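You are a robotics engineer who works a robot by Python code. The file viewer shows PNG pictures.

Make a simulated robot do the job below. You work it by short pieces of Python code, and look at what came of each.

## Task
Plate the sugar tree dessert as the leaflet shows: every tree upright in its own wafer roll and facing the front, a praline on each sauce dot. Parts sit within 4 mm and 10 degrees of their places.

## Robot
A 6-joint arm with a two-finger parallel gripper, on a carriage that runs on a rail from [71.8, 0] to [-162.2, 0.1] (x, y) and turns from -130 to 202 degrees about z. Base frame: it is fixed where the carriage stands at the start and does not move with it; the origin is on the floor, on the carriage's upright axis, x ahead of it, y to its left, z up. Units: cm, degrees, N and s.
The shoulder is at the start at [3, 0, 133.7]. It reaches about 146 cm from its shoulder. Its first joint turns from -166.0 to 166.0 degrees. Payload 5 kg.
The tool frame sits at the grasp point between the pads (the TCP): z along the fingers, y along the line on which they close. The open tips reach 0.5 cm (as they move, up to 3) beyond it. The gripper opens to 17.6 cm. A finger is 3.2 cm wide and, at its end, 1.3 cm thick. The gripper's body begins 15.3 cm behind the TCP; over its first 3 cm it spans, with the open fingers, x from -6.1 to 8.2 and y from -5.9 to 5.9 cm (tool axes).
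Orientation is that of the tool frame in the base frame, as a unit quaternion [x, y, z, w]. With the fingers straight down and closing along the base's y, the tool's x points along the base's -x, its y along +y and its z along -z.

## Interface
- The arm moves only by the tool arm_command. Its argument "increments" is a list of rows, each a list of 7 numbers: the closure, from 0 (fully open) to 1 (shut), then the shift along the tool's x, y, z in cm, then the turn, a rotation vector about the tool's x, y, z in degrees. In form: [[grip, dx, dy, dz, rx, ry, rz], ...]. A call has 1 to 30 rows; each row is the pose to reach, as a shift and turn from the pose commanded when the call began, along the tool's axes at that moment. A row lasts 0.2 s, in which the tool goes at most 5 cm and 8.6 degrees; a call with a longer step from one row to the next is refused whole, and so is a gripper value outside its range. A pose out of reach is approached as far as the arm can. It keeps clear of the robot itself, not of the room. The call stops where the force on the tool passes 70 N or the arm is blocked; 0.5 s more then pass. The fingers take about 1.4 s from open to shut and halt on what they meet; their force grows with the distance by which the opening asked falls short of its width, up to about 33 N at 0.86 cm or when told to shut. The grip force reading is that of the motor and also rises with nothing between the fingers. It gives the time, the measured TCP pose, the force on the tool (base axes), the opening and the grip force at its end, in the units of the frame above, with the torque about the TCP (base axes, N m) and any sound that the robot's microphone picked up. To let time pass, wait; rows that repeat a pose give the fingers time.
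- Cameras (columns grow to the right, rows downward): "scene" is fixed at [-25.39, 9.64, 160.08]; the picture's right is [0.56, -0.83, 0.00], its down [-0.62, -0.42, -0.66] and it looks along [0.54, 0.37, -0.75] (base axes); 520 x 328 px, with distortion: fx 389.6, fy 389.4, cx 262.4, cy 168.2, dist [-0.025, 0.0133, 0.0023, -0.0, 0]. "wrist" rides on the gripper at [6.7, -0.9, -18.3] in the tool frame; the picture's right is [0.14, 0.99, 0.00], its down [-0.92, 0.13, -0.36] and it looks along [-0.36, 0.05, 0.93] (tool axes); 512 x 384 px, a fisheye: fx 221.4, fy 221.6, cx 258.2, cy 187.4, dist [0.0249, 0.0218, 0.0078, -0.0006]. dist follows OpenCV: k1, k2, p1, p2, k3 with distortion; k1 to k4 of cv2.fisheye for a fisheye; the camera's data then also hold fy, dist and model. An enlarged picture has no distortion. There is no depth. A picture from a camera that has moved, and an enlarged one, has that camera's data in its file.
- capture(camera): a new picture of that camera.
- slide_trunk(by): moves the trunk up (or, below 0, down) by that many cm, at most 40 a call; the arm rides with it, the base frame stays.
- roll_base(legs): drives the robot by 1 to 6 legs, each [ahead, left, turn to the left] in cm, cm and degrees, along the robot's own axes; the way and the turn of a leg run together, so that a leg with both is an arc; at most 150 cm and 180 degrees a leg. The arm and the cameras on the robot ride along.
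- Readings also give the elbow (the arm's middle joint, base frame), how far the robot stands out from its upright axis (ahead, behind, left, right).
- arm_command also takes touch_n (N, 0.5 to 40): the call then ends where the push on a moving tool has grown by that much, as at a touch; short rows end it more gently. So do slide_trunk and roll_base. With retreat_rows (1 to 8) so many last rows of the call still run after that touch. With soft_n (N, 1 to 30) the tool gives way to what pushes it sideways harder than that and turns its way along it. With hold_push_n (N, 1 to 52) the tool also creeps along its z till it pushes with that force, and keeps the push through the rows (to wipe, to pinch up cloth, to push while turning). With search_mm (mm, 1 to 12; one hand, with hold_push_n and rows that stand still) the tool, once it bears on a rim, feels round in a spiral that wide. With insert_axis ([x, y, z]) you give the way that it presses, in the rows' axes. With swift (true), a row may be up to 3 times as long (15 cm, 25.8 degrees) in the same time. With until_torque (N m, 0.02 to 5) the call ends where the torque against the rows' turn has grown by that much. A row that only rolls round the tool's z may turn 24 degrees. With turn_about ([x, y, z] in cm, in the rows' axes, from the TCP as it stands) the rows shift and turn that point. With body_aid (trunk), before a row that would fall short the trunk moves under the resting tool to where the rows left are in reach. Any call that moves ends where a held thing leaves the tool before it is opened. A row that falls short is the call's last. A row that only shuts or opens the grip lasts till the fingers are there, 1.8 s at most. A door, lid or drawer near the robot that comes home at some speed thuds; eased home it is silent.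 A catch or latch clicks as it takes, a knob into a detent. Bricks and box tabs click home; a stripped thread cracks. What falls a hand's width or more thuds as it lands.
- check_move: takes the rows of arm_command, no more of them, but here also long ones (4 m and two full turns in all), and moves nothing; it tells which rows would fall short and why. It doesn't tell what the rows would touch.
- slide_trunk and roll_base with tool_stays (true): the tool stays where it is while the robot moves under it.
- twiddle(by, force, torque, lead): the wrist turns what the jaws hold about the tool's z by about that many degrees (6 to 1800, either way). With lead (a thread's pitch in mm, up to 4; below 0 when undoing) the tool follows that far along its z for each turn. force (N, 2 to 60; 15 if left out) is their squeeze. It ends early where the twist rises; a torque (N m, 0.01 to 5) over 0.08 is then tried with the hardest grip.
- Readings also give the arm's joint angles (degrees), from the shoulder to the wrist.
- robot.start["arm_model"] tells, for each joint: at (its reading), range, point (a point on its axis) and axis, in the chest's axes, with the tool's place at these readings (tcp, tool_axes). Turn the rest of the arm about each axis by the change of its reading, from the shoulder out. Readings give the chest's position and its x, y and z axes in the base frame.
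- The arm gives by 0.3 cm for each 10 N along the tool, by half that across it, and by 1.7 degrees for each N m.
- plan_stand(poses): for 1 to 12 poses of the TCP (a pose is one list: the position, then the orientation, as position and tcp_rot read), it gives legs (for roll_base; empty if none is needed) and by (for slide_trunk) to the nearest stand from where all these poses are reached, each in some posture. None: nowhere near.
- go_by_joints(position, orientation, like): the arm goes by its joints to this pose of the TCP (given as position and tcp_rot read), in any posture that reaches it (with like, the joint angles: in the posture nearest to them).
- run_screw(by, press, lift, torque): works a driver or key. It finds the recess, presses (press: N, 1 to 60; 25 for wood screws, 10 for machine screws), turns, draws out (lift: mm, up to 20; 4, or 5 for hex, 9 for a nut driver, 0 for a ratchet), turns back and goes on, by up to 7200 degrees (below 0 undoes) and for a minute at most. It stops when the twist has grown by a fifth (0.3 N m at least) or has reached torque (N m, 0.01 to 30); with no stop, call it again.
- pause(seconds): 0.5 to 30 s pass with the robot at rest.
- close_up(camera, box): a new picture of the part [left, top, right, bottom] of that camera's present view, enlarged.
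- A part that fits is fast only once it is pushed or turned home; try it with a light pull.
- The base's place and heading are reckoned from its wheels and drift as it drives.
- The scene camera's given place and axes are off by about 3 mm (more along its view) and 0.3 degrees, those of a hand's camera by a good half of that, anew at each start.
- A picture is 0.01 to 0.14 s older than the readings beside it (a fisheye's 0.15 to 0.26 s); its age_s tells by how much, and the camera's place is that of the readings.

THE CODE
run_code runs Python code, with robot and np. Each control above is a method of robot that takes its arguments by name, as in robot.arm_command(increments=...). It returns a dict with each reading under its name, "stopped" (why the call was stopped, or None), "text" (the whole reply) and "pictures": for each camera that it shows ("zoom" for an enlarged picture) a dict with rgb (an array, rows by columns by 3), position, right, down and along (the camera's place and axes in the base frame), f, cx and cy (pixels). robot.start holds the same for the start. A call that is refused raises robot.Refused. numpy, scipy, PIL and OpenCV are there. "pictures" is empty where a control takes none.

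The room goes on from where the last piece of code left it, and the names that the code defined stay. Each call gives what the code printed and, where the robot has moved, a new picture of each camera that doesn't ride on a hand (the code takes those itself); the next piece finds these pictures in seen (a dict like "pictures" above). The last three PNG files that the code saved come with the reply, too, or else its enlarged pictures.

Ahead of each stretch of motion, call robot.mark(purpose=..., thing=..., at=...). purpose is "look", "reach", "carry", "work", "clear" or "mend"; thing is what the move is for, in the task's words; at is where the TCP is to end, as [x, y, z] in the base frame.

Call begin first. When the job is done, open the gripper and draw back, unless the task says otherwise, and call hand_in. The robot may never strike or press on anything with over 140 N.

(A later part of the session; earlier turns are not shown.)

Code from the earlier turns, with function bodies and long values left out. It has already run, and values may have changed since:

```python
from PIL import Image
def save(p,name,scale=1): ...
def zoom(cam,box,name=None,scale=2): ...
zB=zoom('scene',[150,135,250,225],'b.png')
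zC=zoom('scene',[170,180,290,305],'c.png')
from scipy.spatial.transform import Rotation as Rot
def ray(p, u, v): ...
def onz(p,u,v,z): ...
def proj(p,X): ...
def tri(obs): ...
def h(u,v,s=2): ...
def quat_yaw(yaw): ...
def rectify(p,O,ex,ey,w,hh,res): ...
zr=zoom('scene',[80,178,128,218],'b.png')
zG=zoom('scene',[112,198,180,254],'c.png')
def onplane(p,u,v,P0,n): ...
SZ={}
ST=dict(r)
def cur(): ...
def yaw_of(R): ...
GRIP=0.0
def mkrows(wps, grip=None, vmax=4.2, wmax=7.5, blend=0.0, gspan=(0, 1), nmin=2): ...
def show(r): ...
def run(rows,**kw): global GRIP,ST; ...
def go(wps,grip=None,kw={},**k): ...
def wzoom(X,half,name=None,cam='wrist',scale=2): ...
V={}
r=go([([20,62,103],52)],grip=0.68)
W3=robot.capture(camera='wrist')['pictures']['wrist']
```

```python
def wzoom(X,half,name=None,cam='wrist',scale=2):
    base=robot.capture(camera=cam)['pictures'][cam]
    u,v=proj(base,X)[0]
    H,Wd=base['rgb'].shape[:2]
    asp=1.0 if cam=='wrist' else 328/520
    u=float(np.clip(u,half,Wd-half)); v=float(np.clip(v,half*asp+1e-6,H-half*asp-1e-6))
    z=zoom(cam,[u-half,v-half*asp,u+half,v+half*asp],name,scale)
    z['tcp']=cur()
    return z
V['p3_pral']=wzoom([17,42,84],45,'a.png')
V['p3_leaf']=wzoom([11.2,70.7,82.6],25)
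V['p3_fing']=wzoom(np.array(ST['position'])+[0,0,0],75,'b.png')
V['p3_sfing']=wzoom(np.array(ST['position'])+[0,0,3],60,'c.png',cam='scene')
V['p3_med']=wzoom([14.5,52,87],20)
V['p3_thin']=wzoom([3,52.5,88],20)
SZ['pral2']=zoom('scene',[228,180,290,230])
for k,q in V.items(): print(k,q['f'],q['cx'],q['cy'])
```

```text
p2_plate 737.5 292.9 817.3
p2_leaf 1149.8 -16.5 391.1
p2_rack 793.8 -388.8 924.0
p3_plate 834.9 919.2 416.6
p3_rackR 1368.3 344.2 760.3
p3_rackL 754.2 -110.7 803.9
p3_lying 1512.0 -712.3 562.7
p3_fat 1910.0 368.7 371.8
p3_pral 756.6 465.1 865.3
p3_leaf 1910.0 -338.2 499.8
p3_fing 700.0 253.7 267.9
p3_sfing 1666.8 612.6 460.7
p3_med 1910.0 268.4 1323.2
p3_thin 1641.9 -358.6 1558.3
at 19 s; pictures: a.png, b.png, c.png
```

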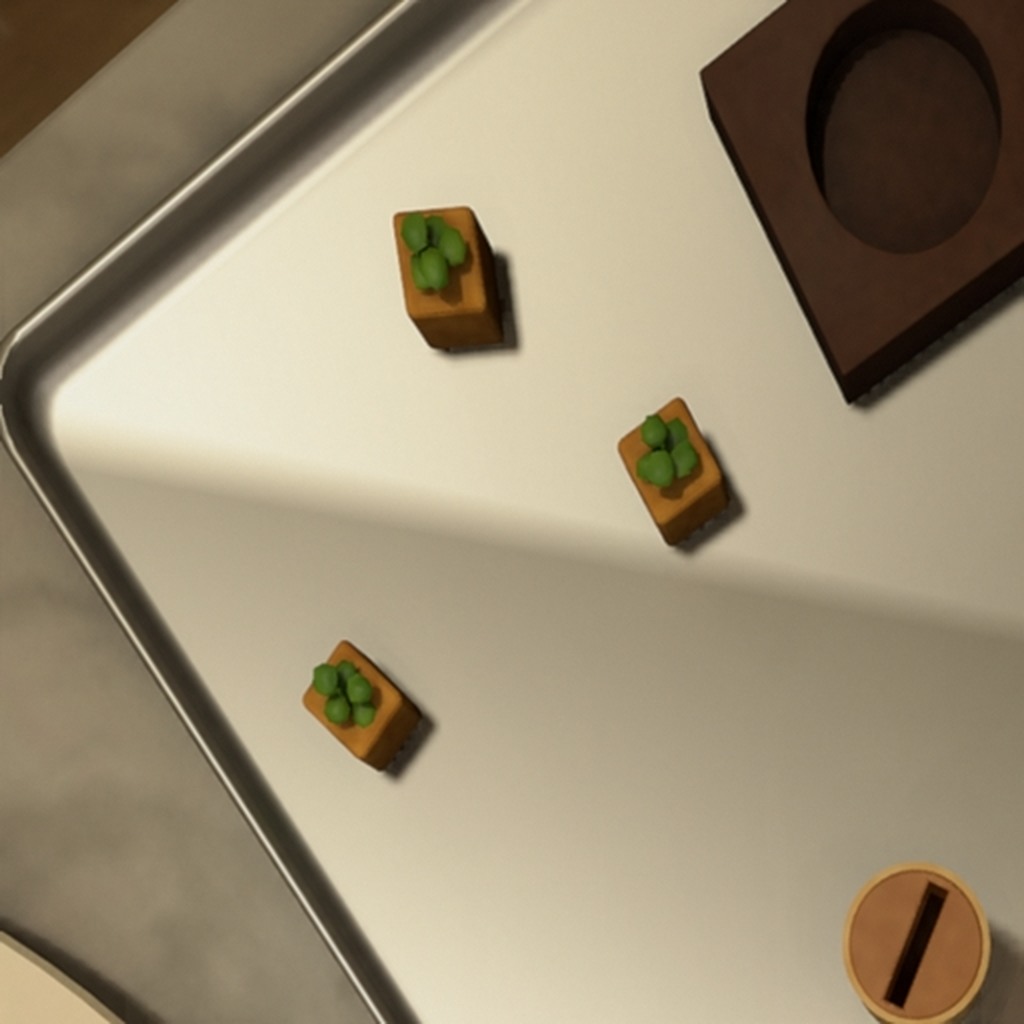

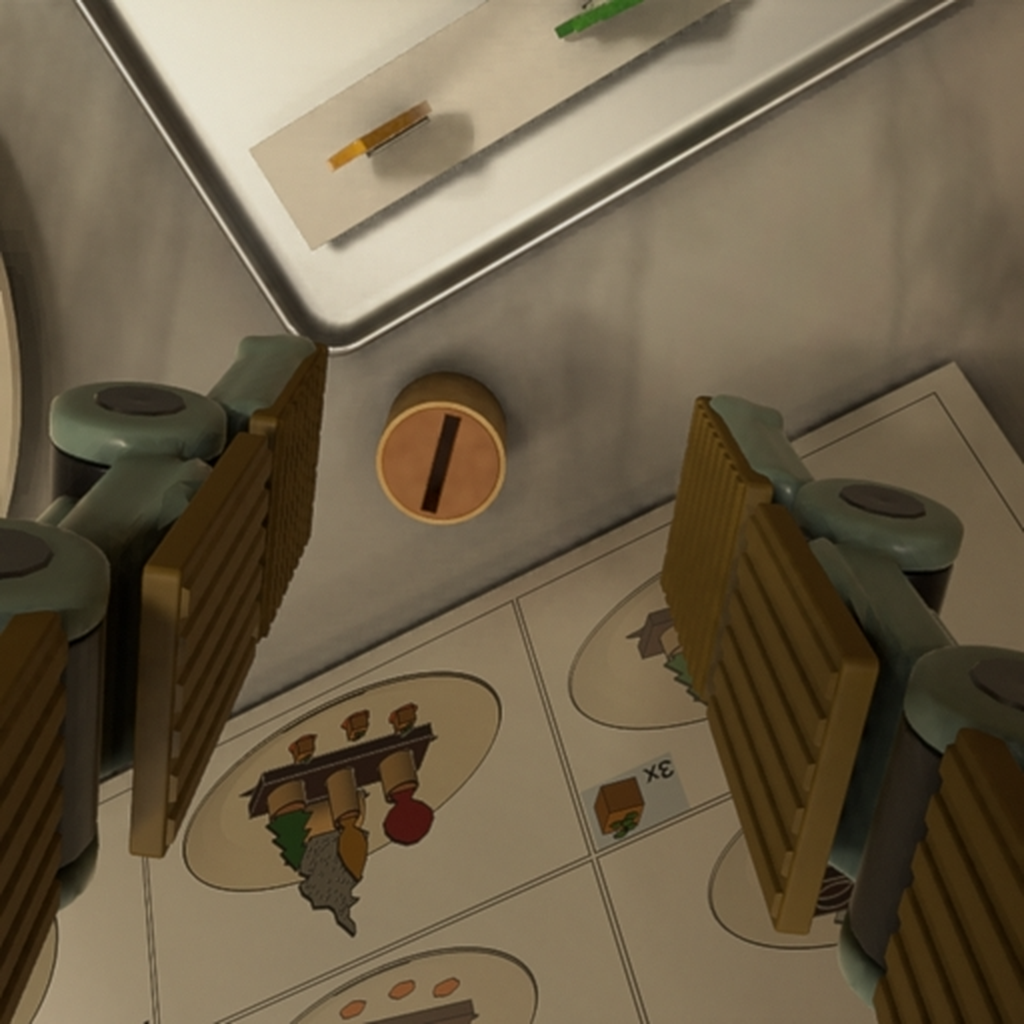

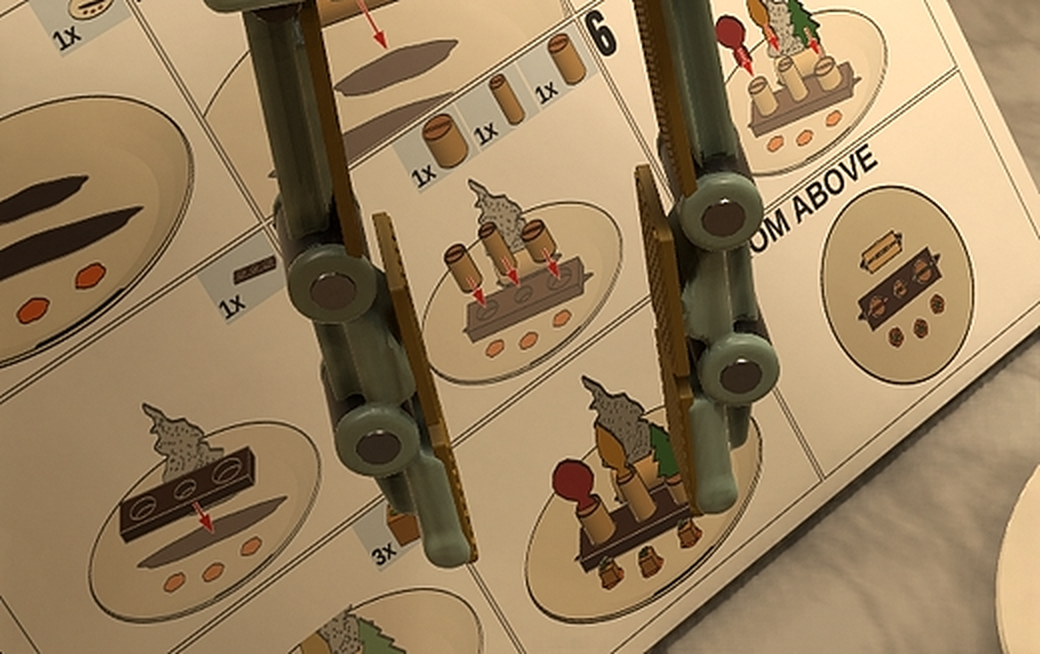

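```python
from scipy.optimize import least_squares
from scipy import ndimage as ndi
def dots(p):
    a=p['rgb'].astype(float); m=(a[...,0]>150)&(a[...,2]<0.42*a[...,0])&(a[...,1]<0.62*a[...,0])
    m=ndi.binary_fill_holes(ndi.binary_closing(m,iterations=2)); lab,n=ndi.label(m); out=[]
    for i in range(1,n+1):
        ys,xs=np.nonzero(lab==i)
        if len(xs)<300: continue
        P=np.array([onz(p,x,y,83.3) for x,y in zip(xs,ys)])
        w=np.linalg.norm(P-p['position'],axis=1); w=((P-p['position'])@p['along'])**3
        c=(P*w[:,None]).sum(0)/w.sum(); out.append((c[0],proj(p,c)[0]))
    return [o[1] for o in sorted(out,key=lambda o:o[0])]
OBS=[]
def add(name,p,u,v,s=2): OBS.append((name,p,*h(u,v,s)))
for p,L in [(V['p2_plate'],[(922,274),(144,778),(835,712),(464,934)]),(V['p3_plate'],[(933,336),(331,768),(962,684),(667,878)]),(SZ['plate'],[(299,550),(706,98),(191,327),(401,111)])]:
    for n,q in zip(['LongL','LongR','ShortL','ShortR'],L): add(n,p,*q)
    for n,q in zip(['d0','d1','d2'],dots(p)): add(n,p,*q,s=1)
add('rFR',V['p3_rackR'],184,767); add('rFR',SZ['orange'],793,484)
add('rFL',V['p3_rackL'],745,418); add('rFL',zG,440,587)
add('rBL',V['p3_rackL'],785,570); add('rBL',zG,329,511)
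add('gtip',V['p3_rackL'],1019,419); add('gtip',zG,336,110)
add('bFR',V['p3_pral'],700,73); add('bFR',zC,628,291)
add('bBR',V['p3_pral'],847,375); add('bBR',zC,533,235)
for n,a,b in [('s0',(661,433),(463,347)),('s1',(623,428),(495,339)),('s2',(554,680),(464,192)),('s3',(517,673),(497,185))]:
    add(n,V['p3_lying'],*a); add(n,zr,*b)
add('leafBL',V['p3_fing'],954,363); add('leafBL',zB,133,302)
CAL=np.zeros(12)
def isscene(p): return abs(p['position'][2]-160.08)<1e-6 and abs(p['position'][0]+25.39)<1e-6
def fix(p,cal=None):
    cal=CAL if cal is None else cal
    c=cal[6:12] if isscene(p) else cal[0:6]
    M=np.stack([p['right'],p['down'],p['along']],1)
    M2=M@Rot.from_rotvec(c[3:],degrees=True).as_matrix()
    q={k:v for k,v in p.items()}
    q['position']=np.array(p['position'])+M@c[:3]; q['right'],q['down'],q['along']=M2.T
    return q
def BA(extra=None,verbose=True):
    global CAL,PT
    names=sorted({o[0] for o in OBS if sum(oo[0]==o[0] for oo in OBS)>1})
    X0=np.array([tri([(fix(o[1]),o[2],o[3]) for o in OBS if o[0]==n])[0] for n in names])
    ob=[o for o in OBS if o[0] in names]
    def res(x):
        cal=x[:12]; X=x[12:].reshape(-1,3); out=[]
        for n,p,u,v in ob:
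            q=fix(p,cal); P=X[names.index(n)]; dist=(P-q['position'])@q['along']
            out+=list((proj(q,P)[0]-[u,v])/q['f']*dist/0.03)
        out+=list(cal[:3]/0.17)+list(cal[3:6]/0.17)+list(cal[6:9]/0.6)+list(cal[9:12]/0.5)
        if extra: out+=list(extra(cal))
        return np.array(out)
    s=least_squares(res,np.r_[CAL,X0.ravel()],loss='soft_l1')
    CAL=s.x[:12]; PT=dict(zip(names,s.x[12:].reshape(-1,3)))
    rr=res(s.x)[:2*len(ob)].reshape(-1,2)*0.3
    print('CAL',CAL,'rms mm',np.sqrt((rr**2).mean()))
    if verbose:
        for n in names: print(n,PT[n],np.array([np.linalg.norm(e) for e,o in zip(rr,ob) if o[0]==n]))
BA()
```

```text
CAL [ 0.04  0.    0.04 -0.1  -0.06 -0.49  0.37 -0.15 -0.49 -0.01 -0.38 -0.66] rms mm 0.09790231084308809
LongL [35.8  48.87 83.07] [0.14 0.19 0.08]
LongR [55.52 49.31 82.99] [0.09 0.12 0.11]
ShortL [40.58 55.37 83.07] [0.13 0.19 0.12]
ShortR [50.42 55.58 83.03] [0.29 0.03 0.31]
bBR [11.23 43.02 83.69] [0.07 0.07]
bFR [11.31 37.85 83.76] [0.03 0.03]
d0 [40.76 43.03 83.07] [0.04 0.04 0.09]
d1 [45.81 41.74 83.05] [0.27 0.21 0.05]
d2 [50.8  43.25 83.05] [0.17 0.04 0.14]
gtip [-2.76 57.96 94.77] [0.11 0.11]
leafBL [10.73 70.92 82.51] [0.07 0.07]
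rBL [-5.65 58.92 84.11] [0.05 0.05]
rFL [-5.62 55.93 84.21] [0.25 0.27]
rFR [24.5  56.12 84.06] [0.24 0.23]
s0 [-1.87 72.92 85.01] [0.02 0.02]
s1 [-1.5  72.65 85.01] [0.02 0.02]
s2 [ 0.06 75.23 84.98] [0.03 0.03]
s3 [ 0.43 74.92 85.  ] [0.02 0.02]
at 19 s; pictures: none, as the robot has not moved
```

```python
def F(p): return fix(p)
def T(*obs): return tri([(fix(p),*h(u,v)) for p,u,v in obs])
def totool(X,tcp): return tcp[1].inv().apply(np.array(X)-tcp[0])
tc=V['p3_fing']['tcp']
for n,a,b in [('+y pad tip',(697,400),(477,561)),('-y pad tip',(327,349),(690,511)),('+y knuckle',(882,500),(376,446)),('-y knuckle',(139,400),(739,376))]:
    X,e=T((V['p3_fing'],*a),(V['p3_sfing'],*b)); print(n,totool(X,tc),e)
save(wzoom(tc[0]+tc[1].apply([0,0,2]),42),'a.png',2)
q=wzoom(tc[0]+tc[1].apply([0,0,1.5]),32,'b.png',cam='scene')
Image.fromarray(rectify(F(V['p3_lying']),np.array([-6,69,83.6]),np.array([1.,0,0]),np.array([0,1.,0]),10,10,0.01)).save('c.png')
```

```text
+y pad tip [1.14 2.85 3.23] [0.031, 0.031]
-y pad tip [ 1.19 -2.97  2.9 ] [0.084, 0.084]
+y knuckle [ 1.39  4.64 -1.46] [0.048, 0.048]
-y knuckle [ 1.38 -4.78 -1.51] [0.097, 0.097]
at 19 s; pictures: a.png, b.png, c.png
```

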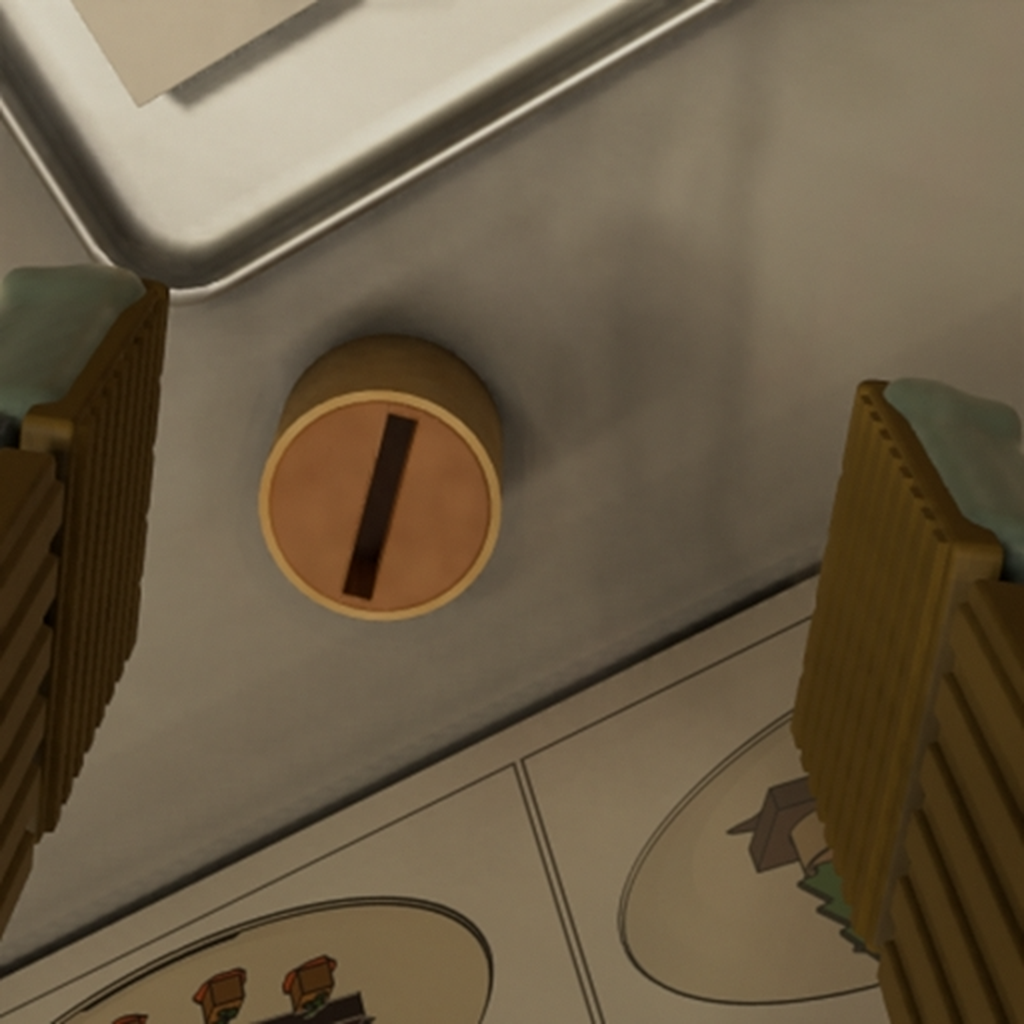

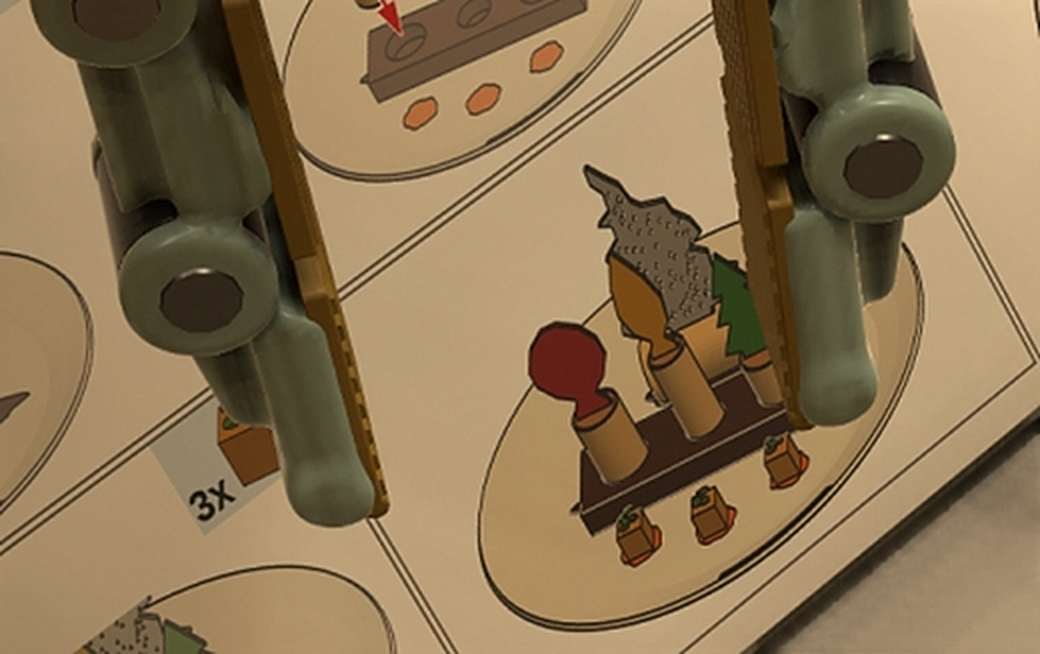

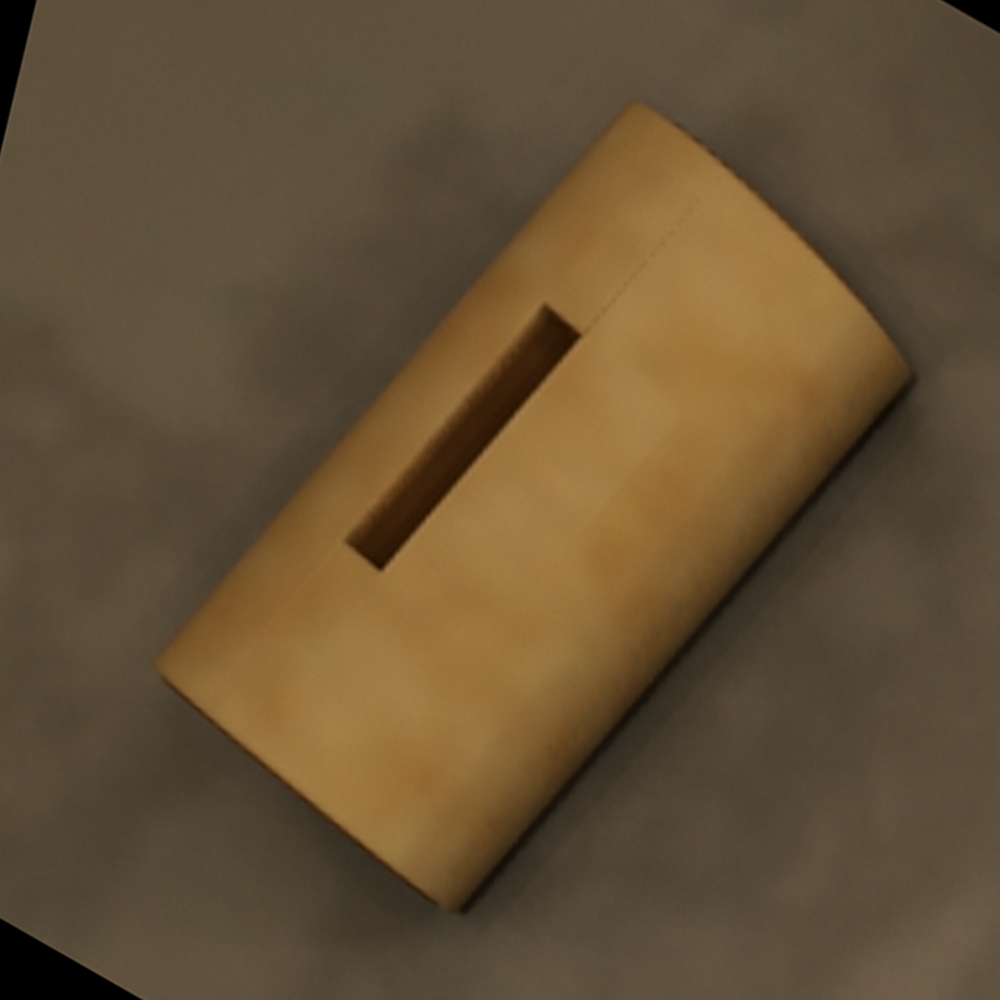

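```python
robot.mark(purpose='reach',thing='lying wafer roll',at=[-0.72,73.93,85.85])
r=go([([0.5,73.2,97],49.9),([-0.72,73.93,90.5],49.9)],grip=0.72,blend=4)
V['p4_lying']=wzoom([-0.72,73.93,85],50,'a.png')
V['p4_rack']=wzoom([-4,58,86],40,'b.png')
V['p4_leaf']=wzoom([10.7,70.9,82.5],30,'c.png')
```

```text
t 20.2 pos [12.55, 66.2, 100.79] yaw 51.08 tilt [ 0.85 -0.99] F [0.4, -0.1, 0.3] T [-0.04, 0.04, 0.0] w 5.28 gf 0.0 j [-16.3, 52.5, 0.0, 92.1, 0.0, 36.8, 80.2] trunk [-30.4, 4.6] stopped stopped in row 5: the arm was blocked; the commanded pose is now the measured one
  > joints allow a turn about the tool's z of: [90.0, -250.0]
  > the forearm leant on something, up to 49 N
  > stopped in row 5: the arm was blocked; the commanded pose is now the measured one
at 20 s; pictures: scene, a.png, b.png, c.png
```

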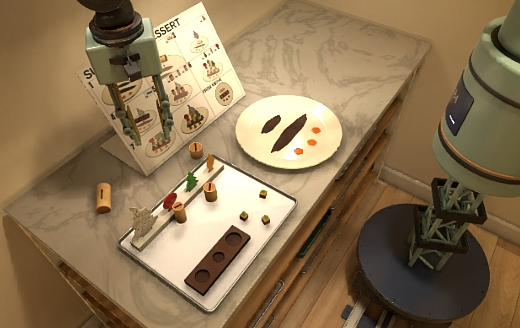

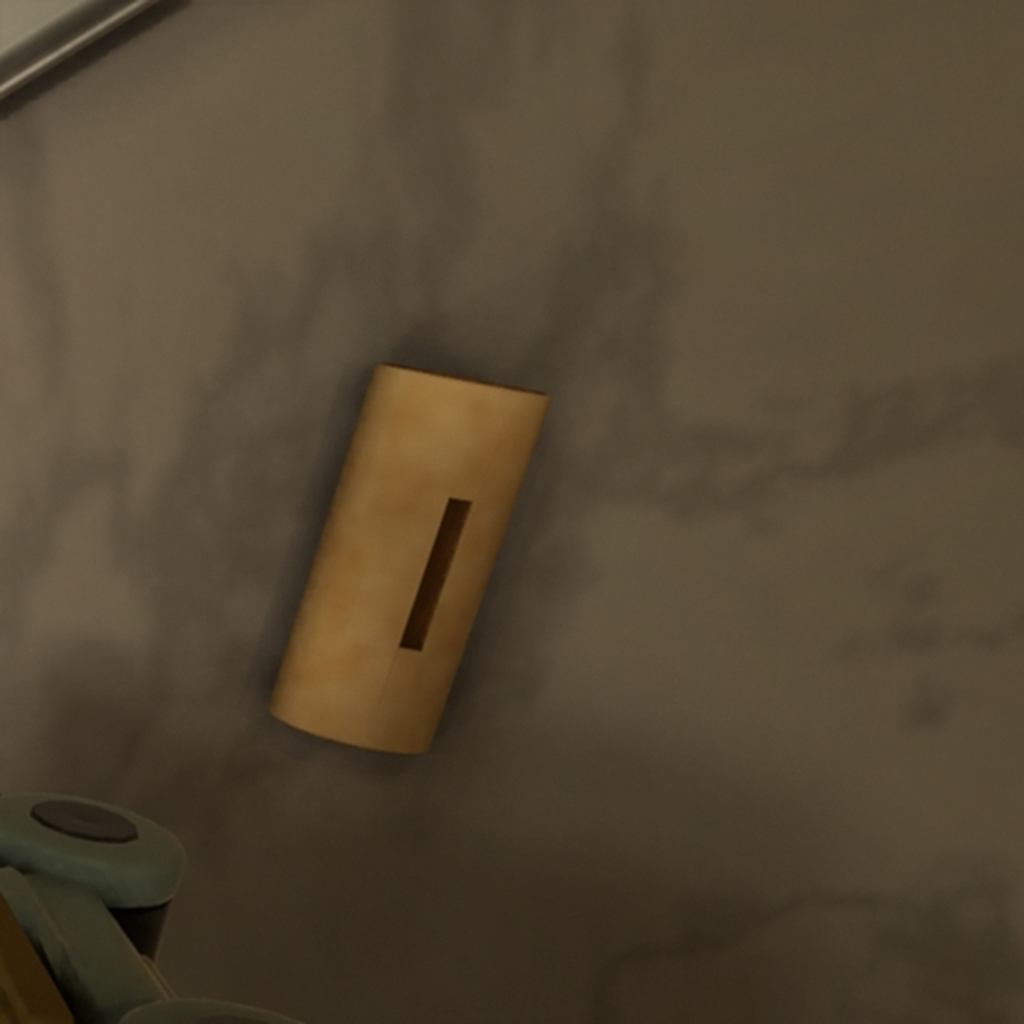

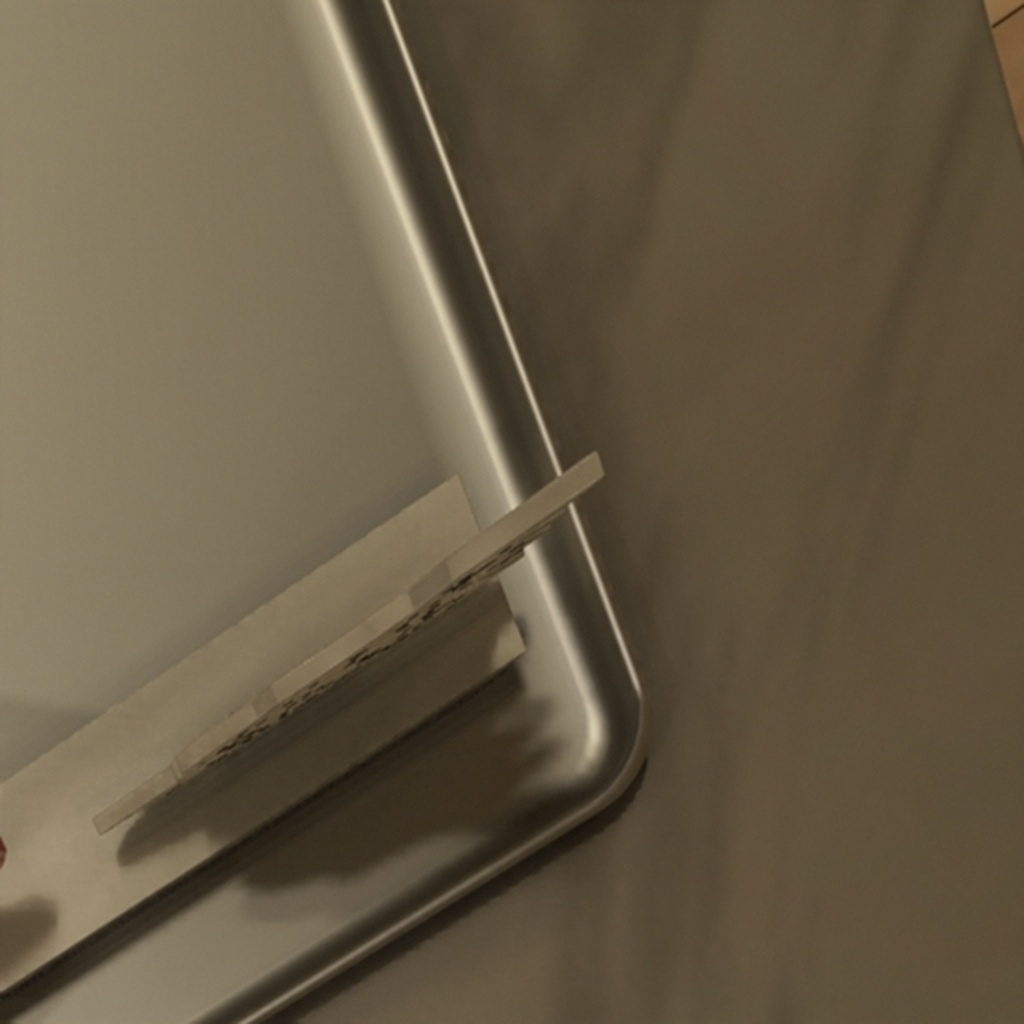

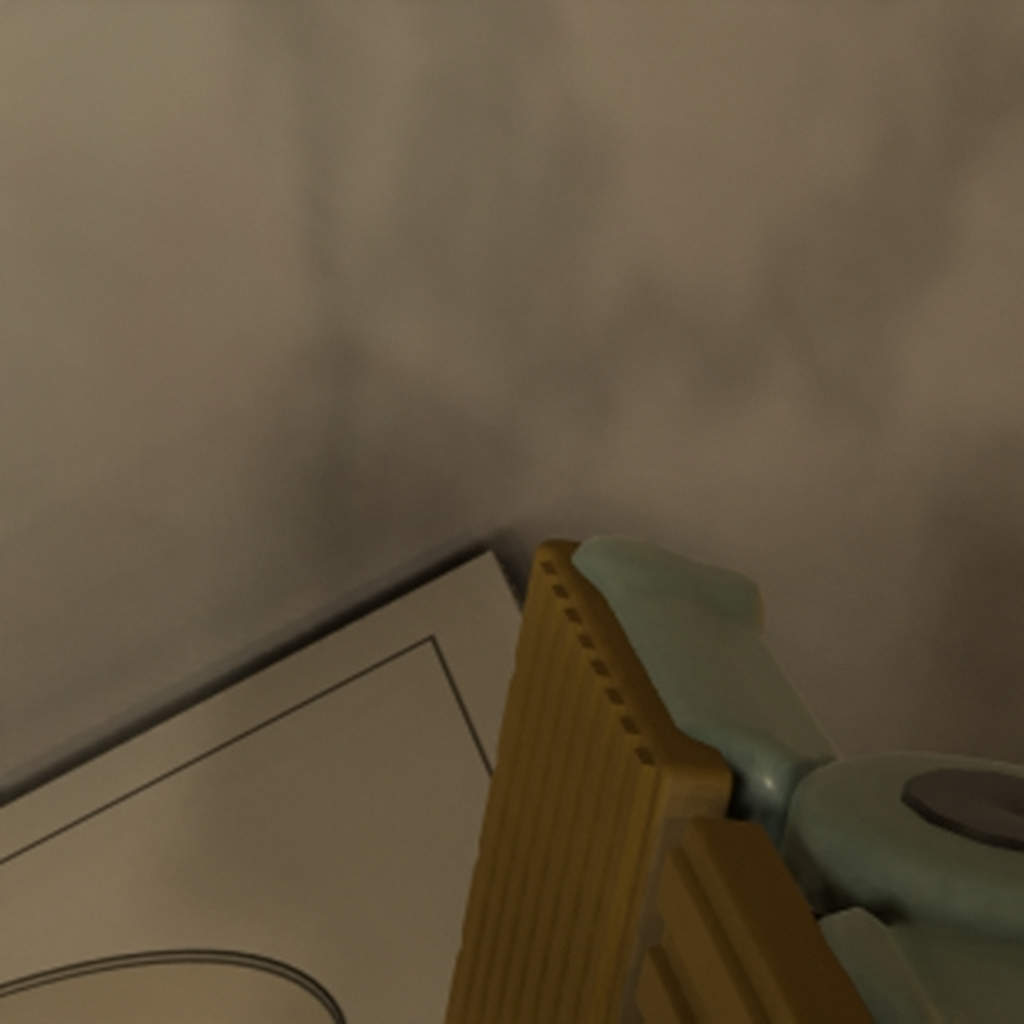

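```python
print(ST['elbow'],ST['chest position'],ST['chest axes'])
p0,R0=cur()
SH=np.array([68.2,2.65,133.7])
Wc=p0-33.3*R0.as_matrix()[:,2]; print('wrist',Wc)
az=np.arctan2(Wc[1]-SH[1],Wc[0]-SH[0]); print(np.degrees(az))
e=np.array([np.cos(az),np.sin(az),0]); ax=np.array([np.sin(az),-np.cos(az),0])
wps=[]
for s in np.linspace(0,1,8)[1:]:
    R=Rot.from_rotvec(ax*70*s,degrees=True)*R0
    W=Wc-e*33*s
    wps.append((W+33.3*R.as_matrix()[:,2],R))
for w in wps: print(w[0],w[1].as_matrix()[:,2])
rows=mkrows(wps,wmax=6.5)
print(len(rows)); print(robot.check_move(increments=rows)['text'])
```

```text
[32.69, 43.59, 169.96] [69.54, -0.14, 133.73] [[-0.4214, 0.9069, 0.0002], [-0.9069, -0.4214, 0.0001], [0.0002, -0.0001, 1.0]]
wrist [ 12.05  66.77 134.08]
131.20457388866518
[ 11.84  67.01 101.16] [-0.1   0.11 -0.99]
[ 11.23  67.71 102.54] [-0.21  0.24 -0.95]
[ 10.83  68.16 104.87] [-0.32  0.36 -0.88]
[ 10.76  68.25 108.09] [-0.41  0.47 -0.78]
[ 11.1   67.86 112.1 ] [-0.49  0.57 -0.66]
[ 11.94  66.9  116.78] [-0.56  0.64 -0.52]
[ 13.35  65.28 121.98] [-0.61  0.7  -0.36]
13
every row is in reach
at 20 s; pictures: scene
```

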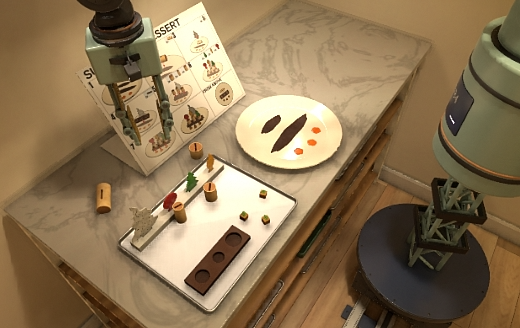

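```python
wps=[]
for s in np.linspace(0,1,8)[1:]:
    R=Rot.from_rotvec(ax*68*s,degrees=True)*R0
    W=Wc-e*35*(s**0.85)
    wps.append((W+33.3*R.as_matrix()[:,2],R))
robot.mark(purpose='look',thing='obstacle above the counter',at=[float(x) for x in wps[-1][0]])
r=go(wps,wmax=6.5)
print(r['elbow'])
W5=robot.capture(camera='wrist')['pictures']['wrist']; W5['tcp']=cur()
save(W5,'a.png',2)
```

```text
t 23.6 pos [15.23, 63.51, 120.76] yaw 64.61 tilt [-34.84  39.45] F [0.0, 1.0, 0.2] T [0.0, -0.02, 0.0] w 4.96 gf 0.1 j [-16.0, 39.5, 0.0, 139.4, -0.5, -65.6, 80.4] trunk [-30.4, 4.6] stopped None
  > joints allow a turn about the tool's z of: [90.0, -250.0]
[39.19, 36.43, 181.01]
at 24 s; pictures: scene, a.png
```

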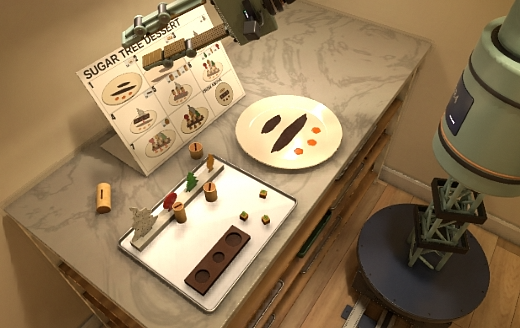

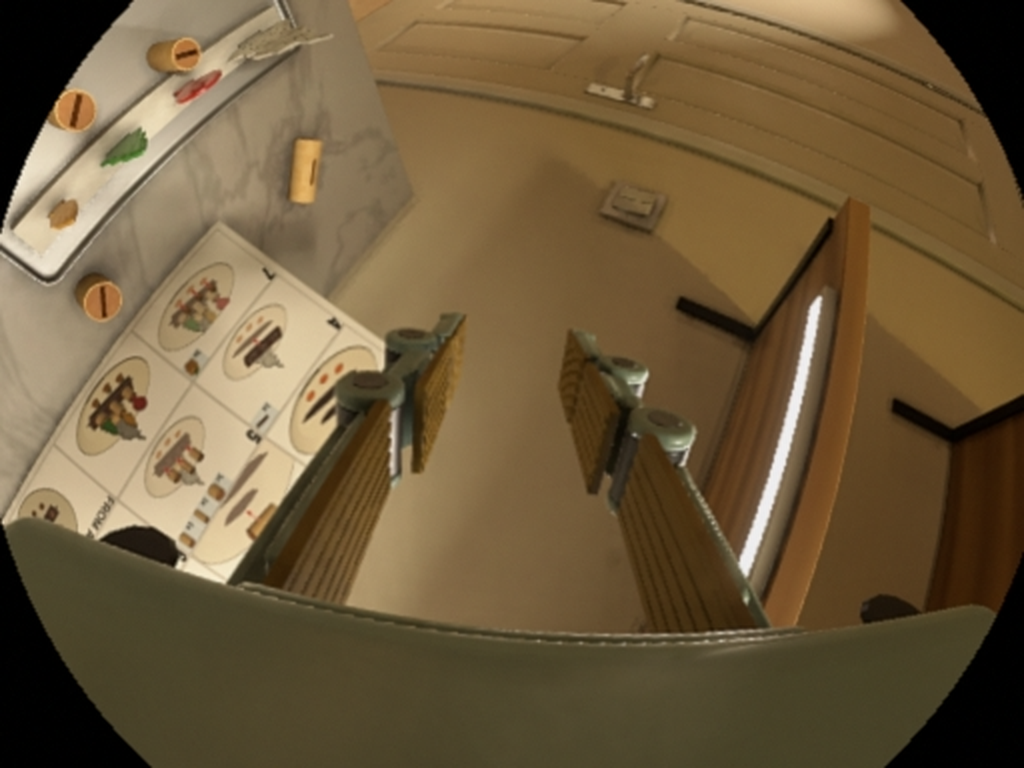

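```python
w=F(W5); print(w['position'])
C=onz(w,*h(415,197),82.45); C2=onz(w,*h(335,292),82.45); print('counter back',C,C2)
yw=C[1]
for q in [(745,345),(720,430),(703,485),(680,303),(950,445),(930,600)]: print('wall',q,onplane(w,*h(*q),[0,yw,0],[0,1,0]))
zs=onplane(w,*h(720,430),[0,yw,0],[0,1,0])[2]
for q in [(850,198),(840,293),(810,470),(767,605)]: print('front bottom',q,onz(w,*h(*q),zs))
for yy in (70,72,74):
    print(yy,[onplane(w,*h(*q),[0,yy,0],[0,1,0]) for q in [(850,198),(840,293),(767,605),(870,207),(797,628),(820,293)]])
q=zoom('wrist',[330,80,450,200],'a.png'); V['p5_shelf']=q
V['p5_lying']=wzoom([-0.72,73.93,85],22,'b.png')
V['p5_rack']=wzoom([-1,57.5,88],35,'c.png')
V['p5_leaf']=wzoom([10.7,70.9,82.5],20)
```

```text
[ 21.94  45.94 126.21]
counter back [-15.37  92.46  82.45] [ 4.99 92.69 82.45]
wall (745, 345) [-11.81  92.46 135.83]
wall (720, 430) [  0.3   92.46 136.21]
wall (703, 485) [  7.05  92.46 136.62]
wall (680, 303) [-13.67  92.46 126.12]
wall (950, 445) [-12.48  92.46 169.01]
wall (930, 600) [  8.18  92.46 169.81]
front bottom (850, 198) [-11.82  67.28 136.21]
front bottom (840, 293) [ -1.2   67.6  136.21]
front bottom (810, 470) [ 12.01  66.96 136.21]
front bottom (767, 605) [ 19.29  66.77 136.21]
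70 [array([-16.12,  70.  , 137.48]), array([ -3.77,  70.  , 137.32]), array([ 18.87,  70.  , 137.75]), array([-16.24,  70.  , 139.6 ]), array([ 19.39,  70.  , 140.04]), array([ -2.81,  70.  , 135.68])]
72 [array([-19.28,  72.  , 138.42]), array([ -5.91,  72.  , 138.24]), array([ 18.62,  72.  , 138.71]), array([-19.41,  72.  , 140.71]), array([ 19.18,  72.  , 141.19]), array([ -4.86,  72.  , 136.47])]
74 [array([-22.45,  74.  , 139.35]), array([ -8.05,  74.  , 139.16]), array([ 18.36,  74.  , 139.67]), array([-22.59,  74.  , 141.82]), array([ 18.96,  74.  , 142.34]), array([ -6.92,  74.  , 137.25])]
at 24 s; pictures: a.png, b.png, c.png
```

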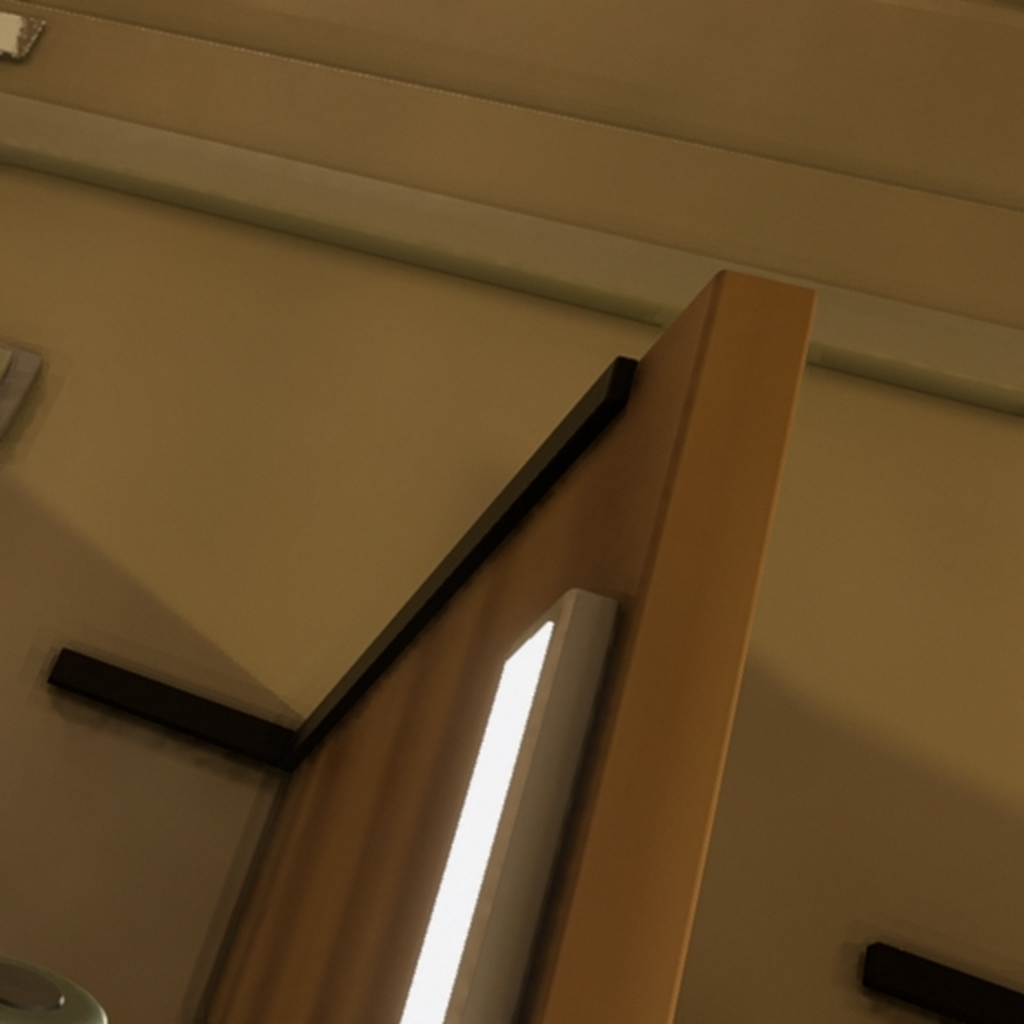

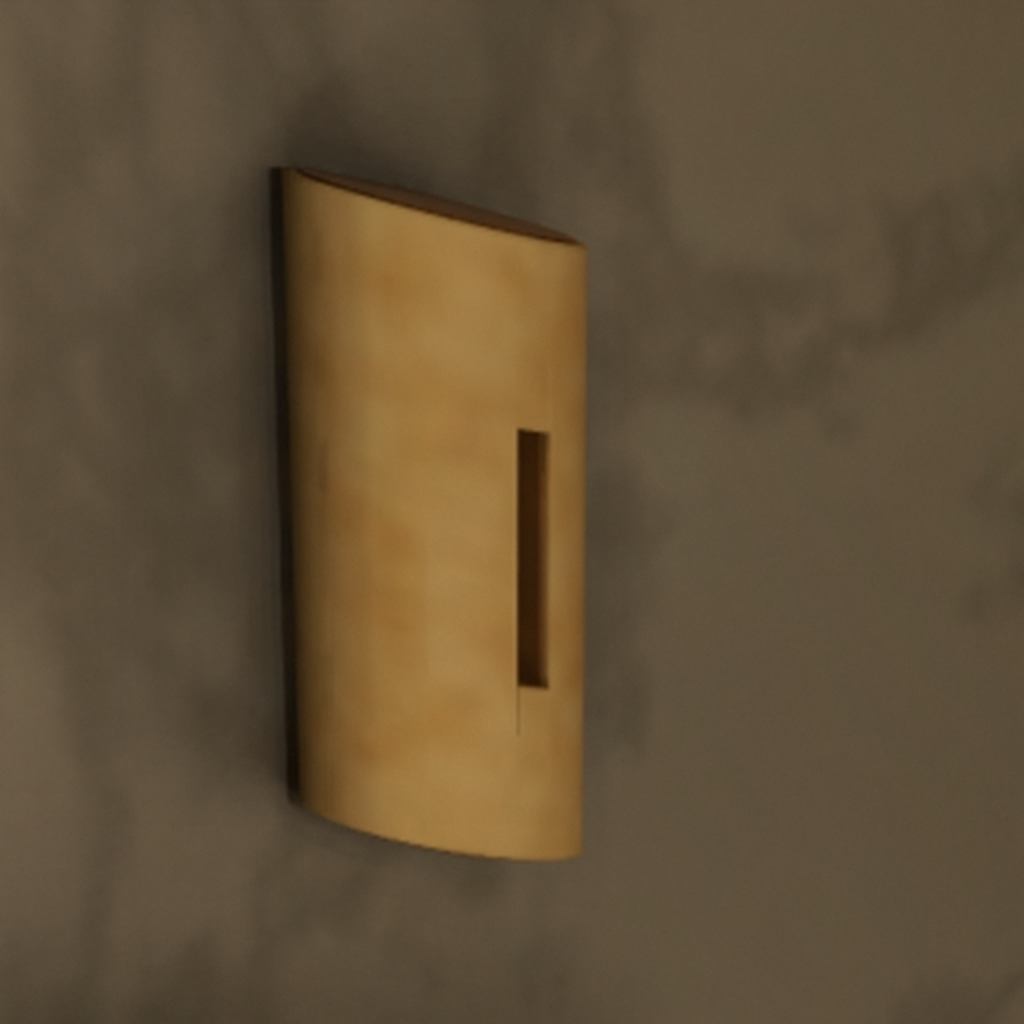

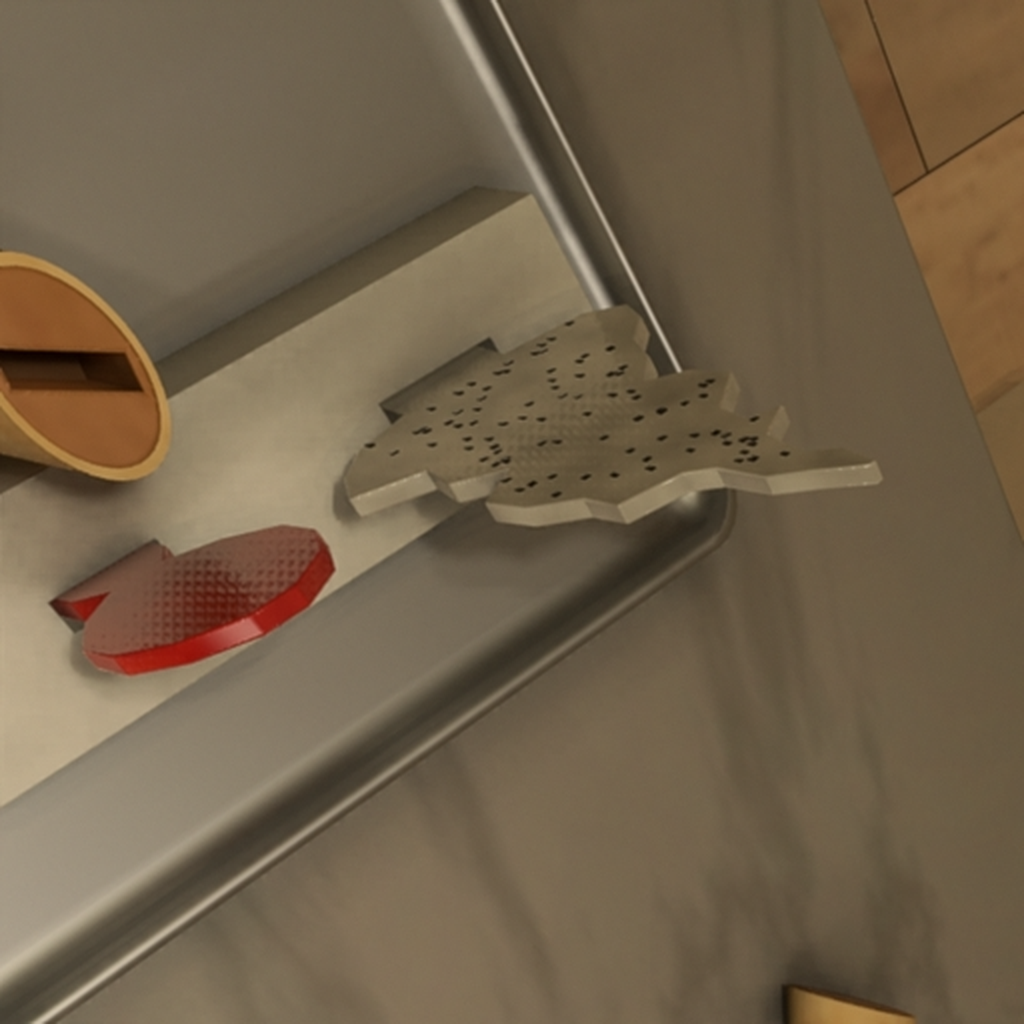

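```python
for n,a,b in [('s1',(449,498),(518,429)),('s0',(472,501),(549,432)),('s2',(421,651),(548,688)),('s3',(399,648),(518,686))]:
    add(n,V['p4_lying'],*a); add(n,V['p5_lying'],*b)
add('rFL',V['p4_rack'],459,476); add('rBL',V['p4_rack'],526,649); add('rFL',V['p5_rack'],531,195)
add('leafBL',V['p4_leaf'],492,549); add('gtip',V['p4_rack'],597,452); add('gtip',V['p5_rack'],875,462)
BA()
c=(PT['s0']+PT['s1']+PT['s2']+PT['s3'])/4; d=(PT['s2']+PT['s3']-PT['s0']-PT['s1'])/2; d[2]=0; print(c,np.linalg.norm(d),np.degrees(np.arctan2(d[1],d[0]))); d/=np.linalg.norm(d)
nrm=np.array([-d[1],d[0],0])
for q in [(510,453),(470,585),(610,560),(390,520),(633,505)]:
    X=onplane(F(zr),*h(*q),c-d*3.6,d); print(q,(X-c)@nrm,X[2])
# counter height from marble texture
for z in np.arange(81.4,83.1,0.2):
    A=[rectify(F(V[k]),np.array([-7,68,z]),np.array([1.,0,0]),np.array([0,1.,0]),4,6,0.03)[...,1].astype(float) for k in ('p3_lying','p4_lying','p5_lying')]
    B=[ndi.gaussian_filter(a,2)-ndi.gaussian_filter(a,20) for a in A]
    m=np.all([ndi.minimum_filter(a,40)>5 for a in A],0)
    print('%.1f'%z,m.sum(),np.corrcoef(B[1][m],B[2][m])[0,1],np.corrcoef(B[0][m],B[1][m])[0,1])
def armpts(p,R,sz=133.7):
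    W=np.array(p)-33.3*R.as_matrix()[:,2]; S=np.array([68.2,2.65,sz])
    v=W-S; hd=np.hypot(v[0],v[1]); e=np.array([v[0],v[1],0])/hd; D=np.linalg.norm(v)
    a=np.arccos(np.clip((47.3**2+D*D-65.1**2)/(2*47.3*D),-1,1))
    el=np.arctan2(-v[2],hd)+a+np.radians(5.4)
    return W,W+47*(-e*np.cos(el)+np.array([0,0,np.sin(el)])),D
def clear(p,R):
    W,E,D=armpts(p,R); P=W+(E-W)*np.linspace(0,1,60)[:,None]; P=np.r_[P,W+(np.array(p)-W)*np.linspace(0,.5,10)[:,None]]
    best=1e9
    for y0,z0,z1 in [(67.3,136.2,139),(69,134.8,137),(67.3,168,173)]:
        dy=np.maximum(y0-P[:,1],0); dz=np.maximum(np.maximum(z0-P[:,2],P[:,2]-z1),0); best=min(best,np.hypot(dy,dz).min())
    return round(best,1),round(D,1)
def lean(yaw,a): return quat_yaw(yaw)*Rot.from_euler('y',-a,degrees=True)
print('p3',clear(*W3['tcp']),'p4',clear(*V['p4_lying']['tcp']))
for a in (0,15,20):
    print(a,lean(50,a).as_matrix()[:,2],[clear([-0.7,73.9,z],lean(50,a)) for z in (86,90,95)])
print([clear([24.4,65.2,z],quat_yaw(42)) for z in (86,90,95)])
```

```text
CAL [ 0.27 -0.87  0.14  0.05  0.06 -0.16  0.01 -0.1  -0.15 -0.49 -0.19 -0.01] rms mm 0.6896332172969332
LongL [34.99 48.3  82.68] [0.32 0.96 0.37]
LongR [54.77 48.58 82.29] [0.3  0.59 0.29]
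ShortL [39.8  54.75 82.61] [0.57 0.87 0.77]
ShortR [49.73 54.88 82.36] [1.22 0.25 0.47]
bBR [10.46 42.65 83.76] [0.01 0.01]
bFR [10.51 37.53 83.81] [0.18 0.17]
d0 [39.91 42.42 82.62] [0.17 0.5  0.31]
d1 [44.95 41.09 82.53] [0.35 0.12 0.44]
d2 [49.98 42.55 82.44] [0.16 0.23 0.66]
gtip [-3.13 57.63 94.84] [2.17 0.04 1.9  0.03]
leafBL [10.14 70.18 82.77] [0.46 0.36 1.6 ]
rBL [-6.06 58.63 84.25] [2.6  0.13 1.22]
rFL [-6.03 55.71 84.25] [3.41 0.11 1.37 0.16]
rFR [23.68 55.5  84.01] [0.28 0.27]
s0 [-2.2  72.34 85.25] [1.76 0.13 1.04 0.07]
s1 [-1.84 72.06 85.25] [1.7  0.13 1.   0.03]
s2 [-0.28 74.56 85.25] [1.52 0.09 0.9  0.05]
s3 [ 0.08 74.26 85.27] [1.54 0.13 0.99 0.13]
[-1.06 73.3  85.26] 2.930367849117304 49.060242499437656
(510, 453) -0.42838678254804313 85.26429650974164
(470, 585) 1.0016850887706468 82.42568586785916
(610, 560) -0.9637646659872563 82.33052852458653
(390, 520) 1.5389992423575545 84.30642463380343
(633, 505) -1.6332798507687358 83.5033341896818
81.4 15810 0.5531267877077778 0.029116262113136237
81.6 16015 0.6190824223854658 0.03303015553029979
81.8 16196 0.6679662888388921 0.04116980268567967
82.0 16392 0.7030910352034536 0.05057127798319954
82.2 16577 0.7273021763162109 0.05641582406703742
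82.4 16751 0.7423280406676849 0.05781602678799142
82.6 16953 0.7247804920827955 0.06659730255735376
82.8 17137 0.6875270087616019 0.09586175991444364
83.0 17331 0.6731720728595286 0.1444166438548041
p3 (np.float64(5.3), np.float64(76.6)) p4 (np.float64(1.5), np.float64(85.2))
0 [ 0.  0. -1.] [(np.float64(4.3), np.float64(100.2)), (np.float64(2.4), np.float64(99.7)), (np.float64(0.0), np.float64(99.3))]
15 [ 0.17  0.2  -0.97] [(np.float64(9.4), np.float64(99.8)), (np.float64(7.6), np.float64(99.3)), (np.float64(5.2), np.float64(98.8))]
20 [ 0.22  0.26 -0.94] [(np.float64(11.4), np.float64(99.9)), (np.float64(9.7), np.float64(99.4)), (np.float64(7.3), np.float64(98.9))]
[(np.float64(6.2), np.float64(77.7)), (np.float64(5.6), np.float64(77.1)), (np.float64(4.6), np.float64(76.6))]
at 24 s; pictures: none, as the robot has not moved
```

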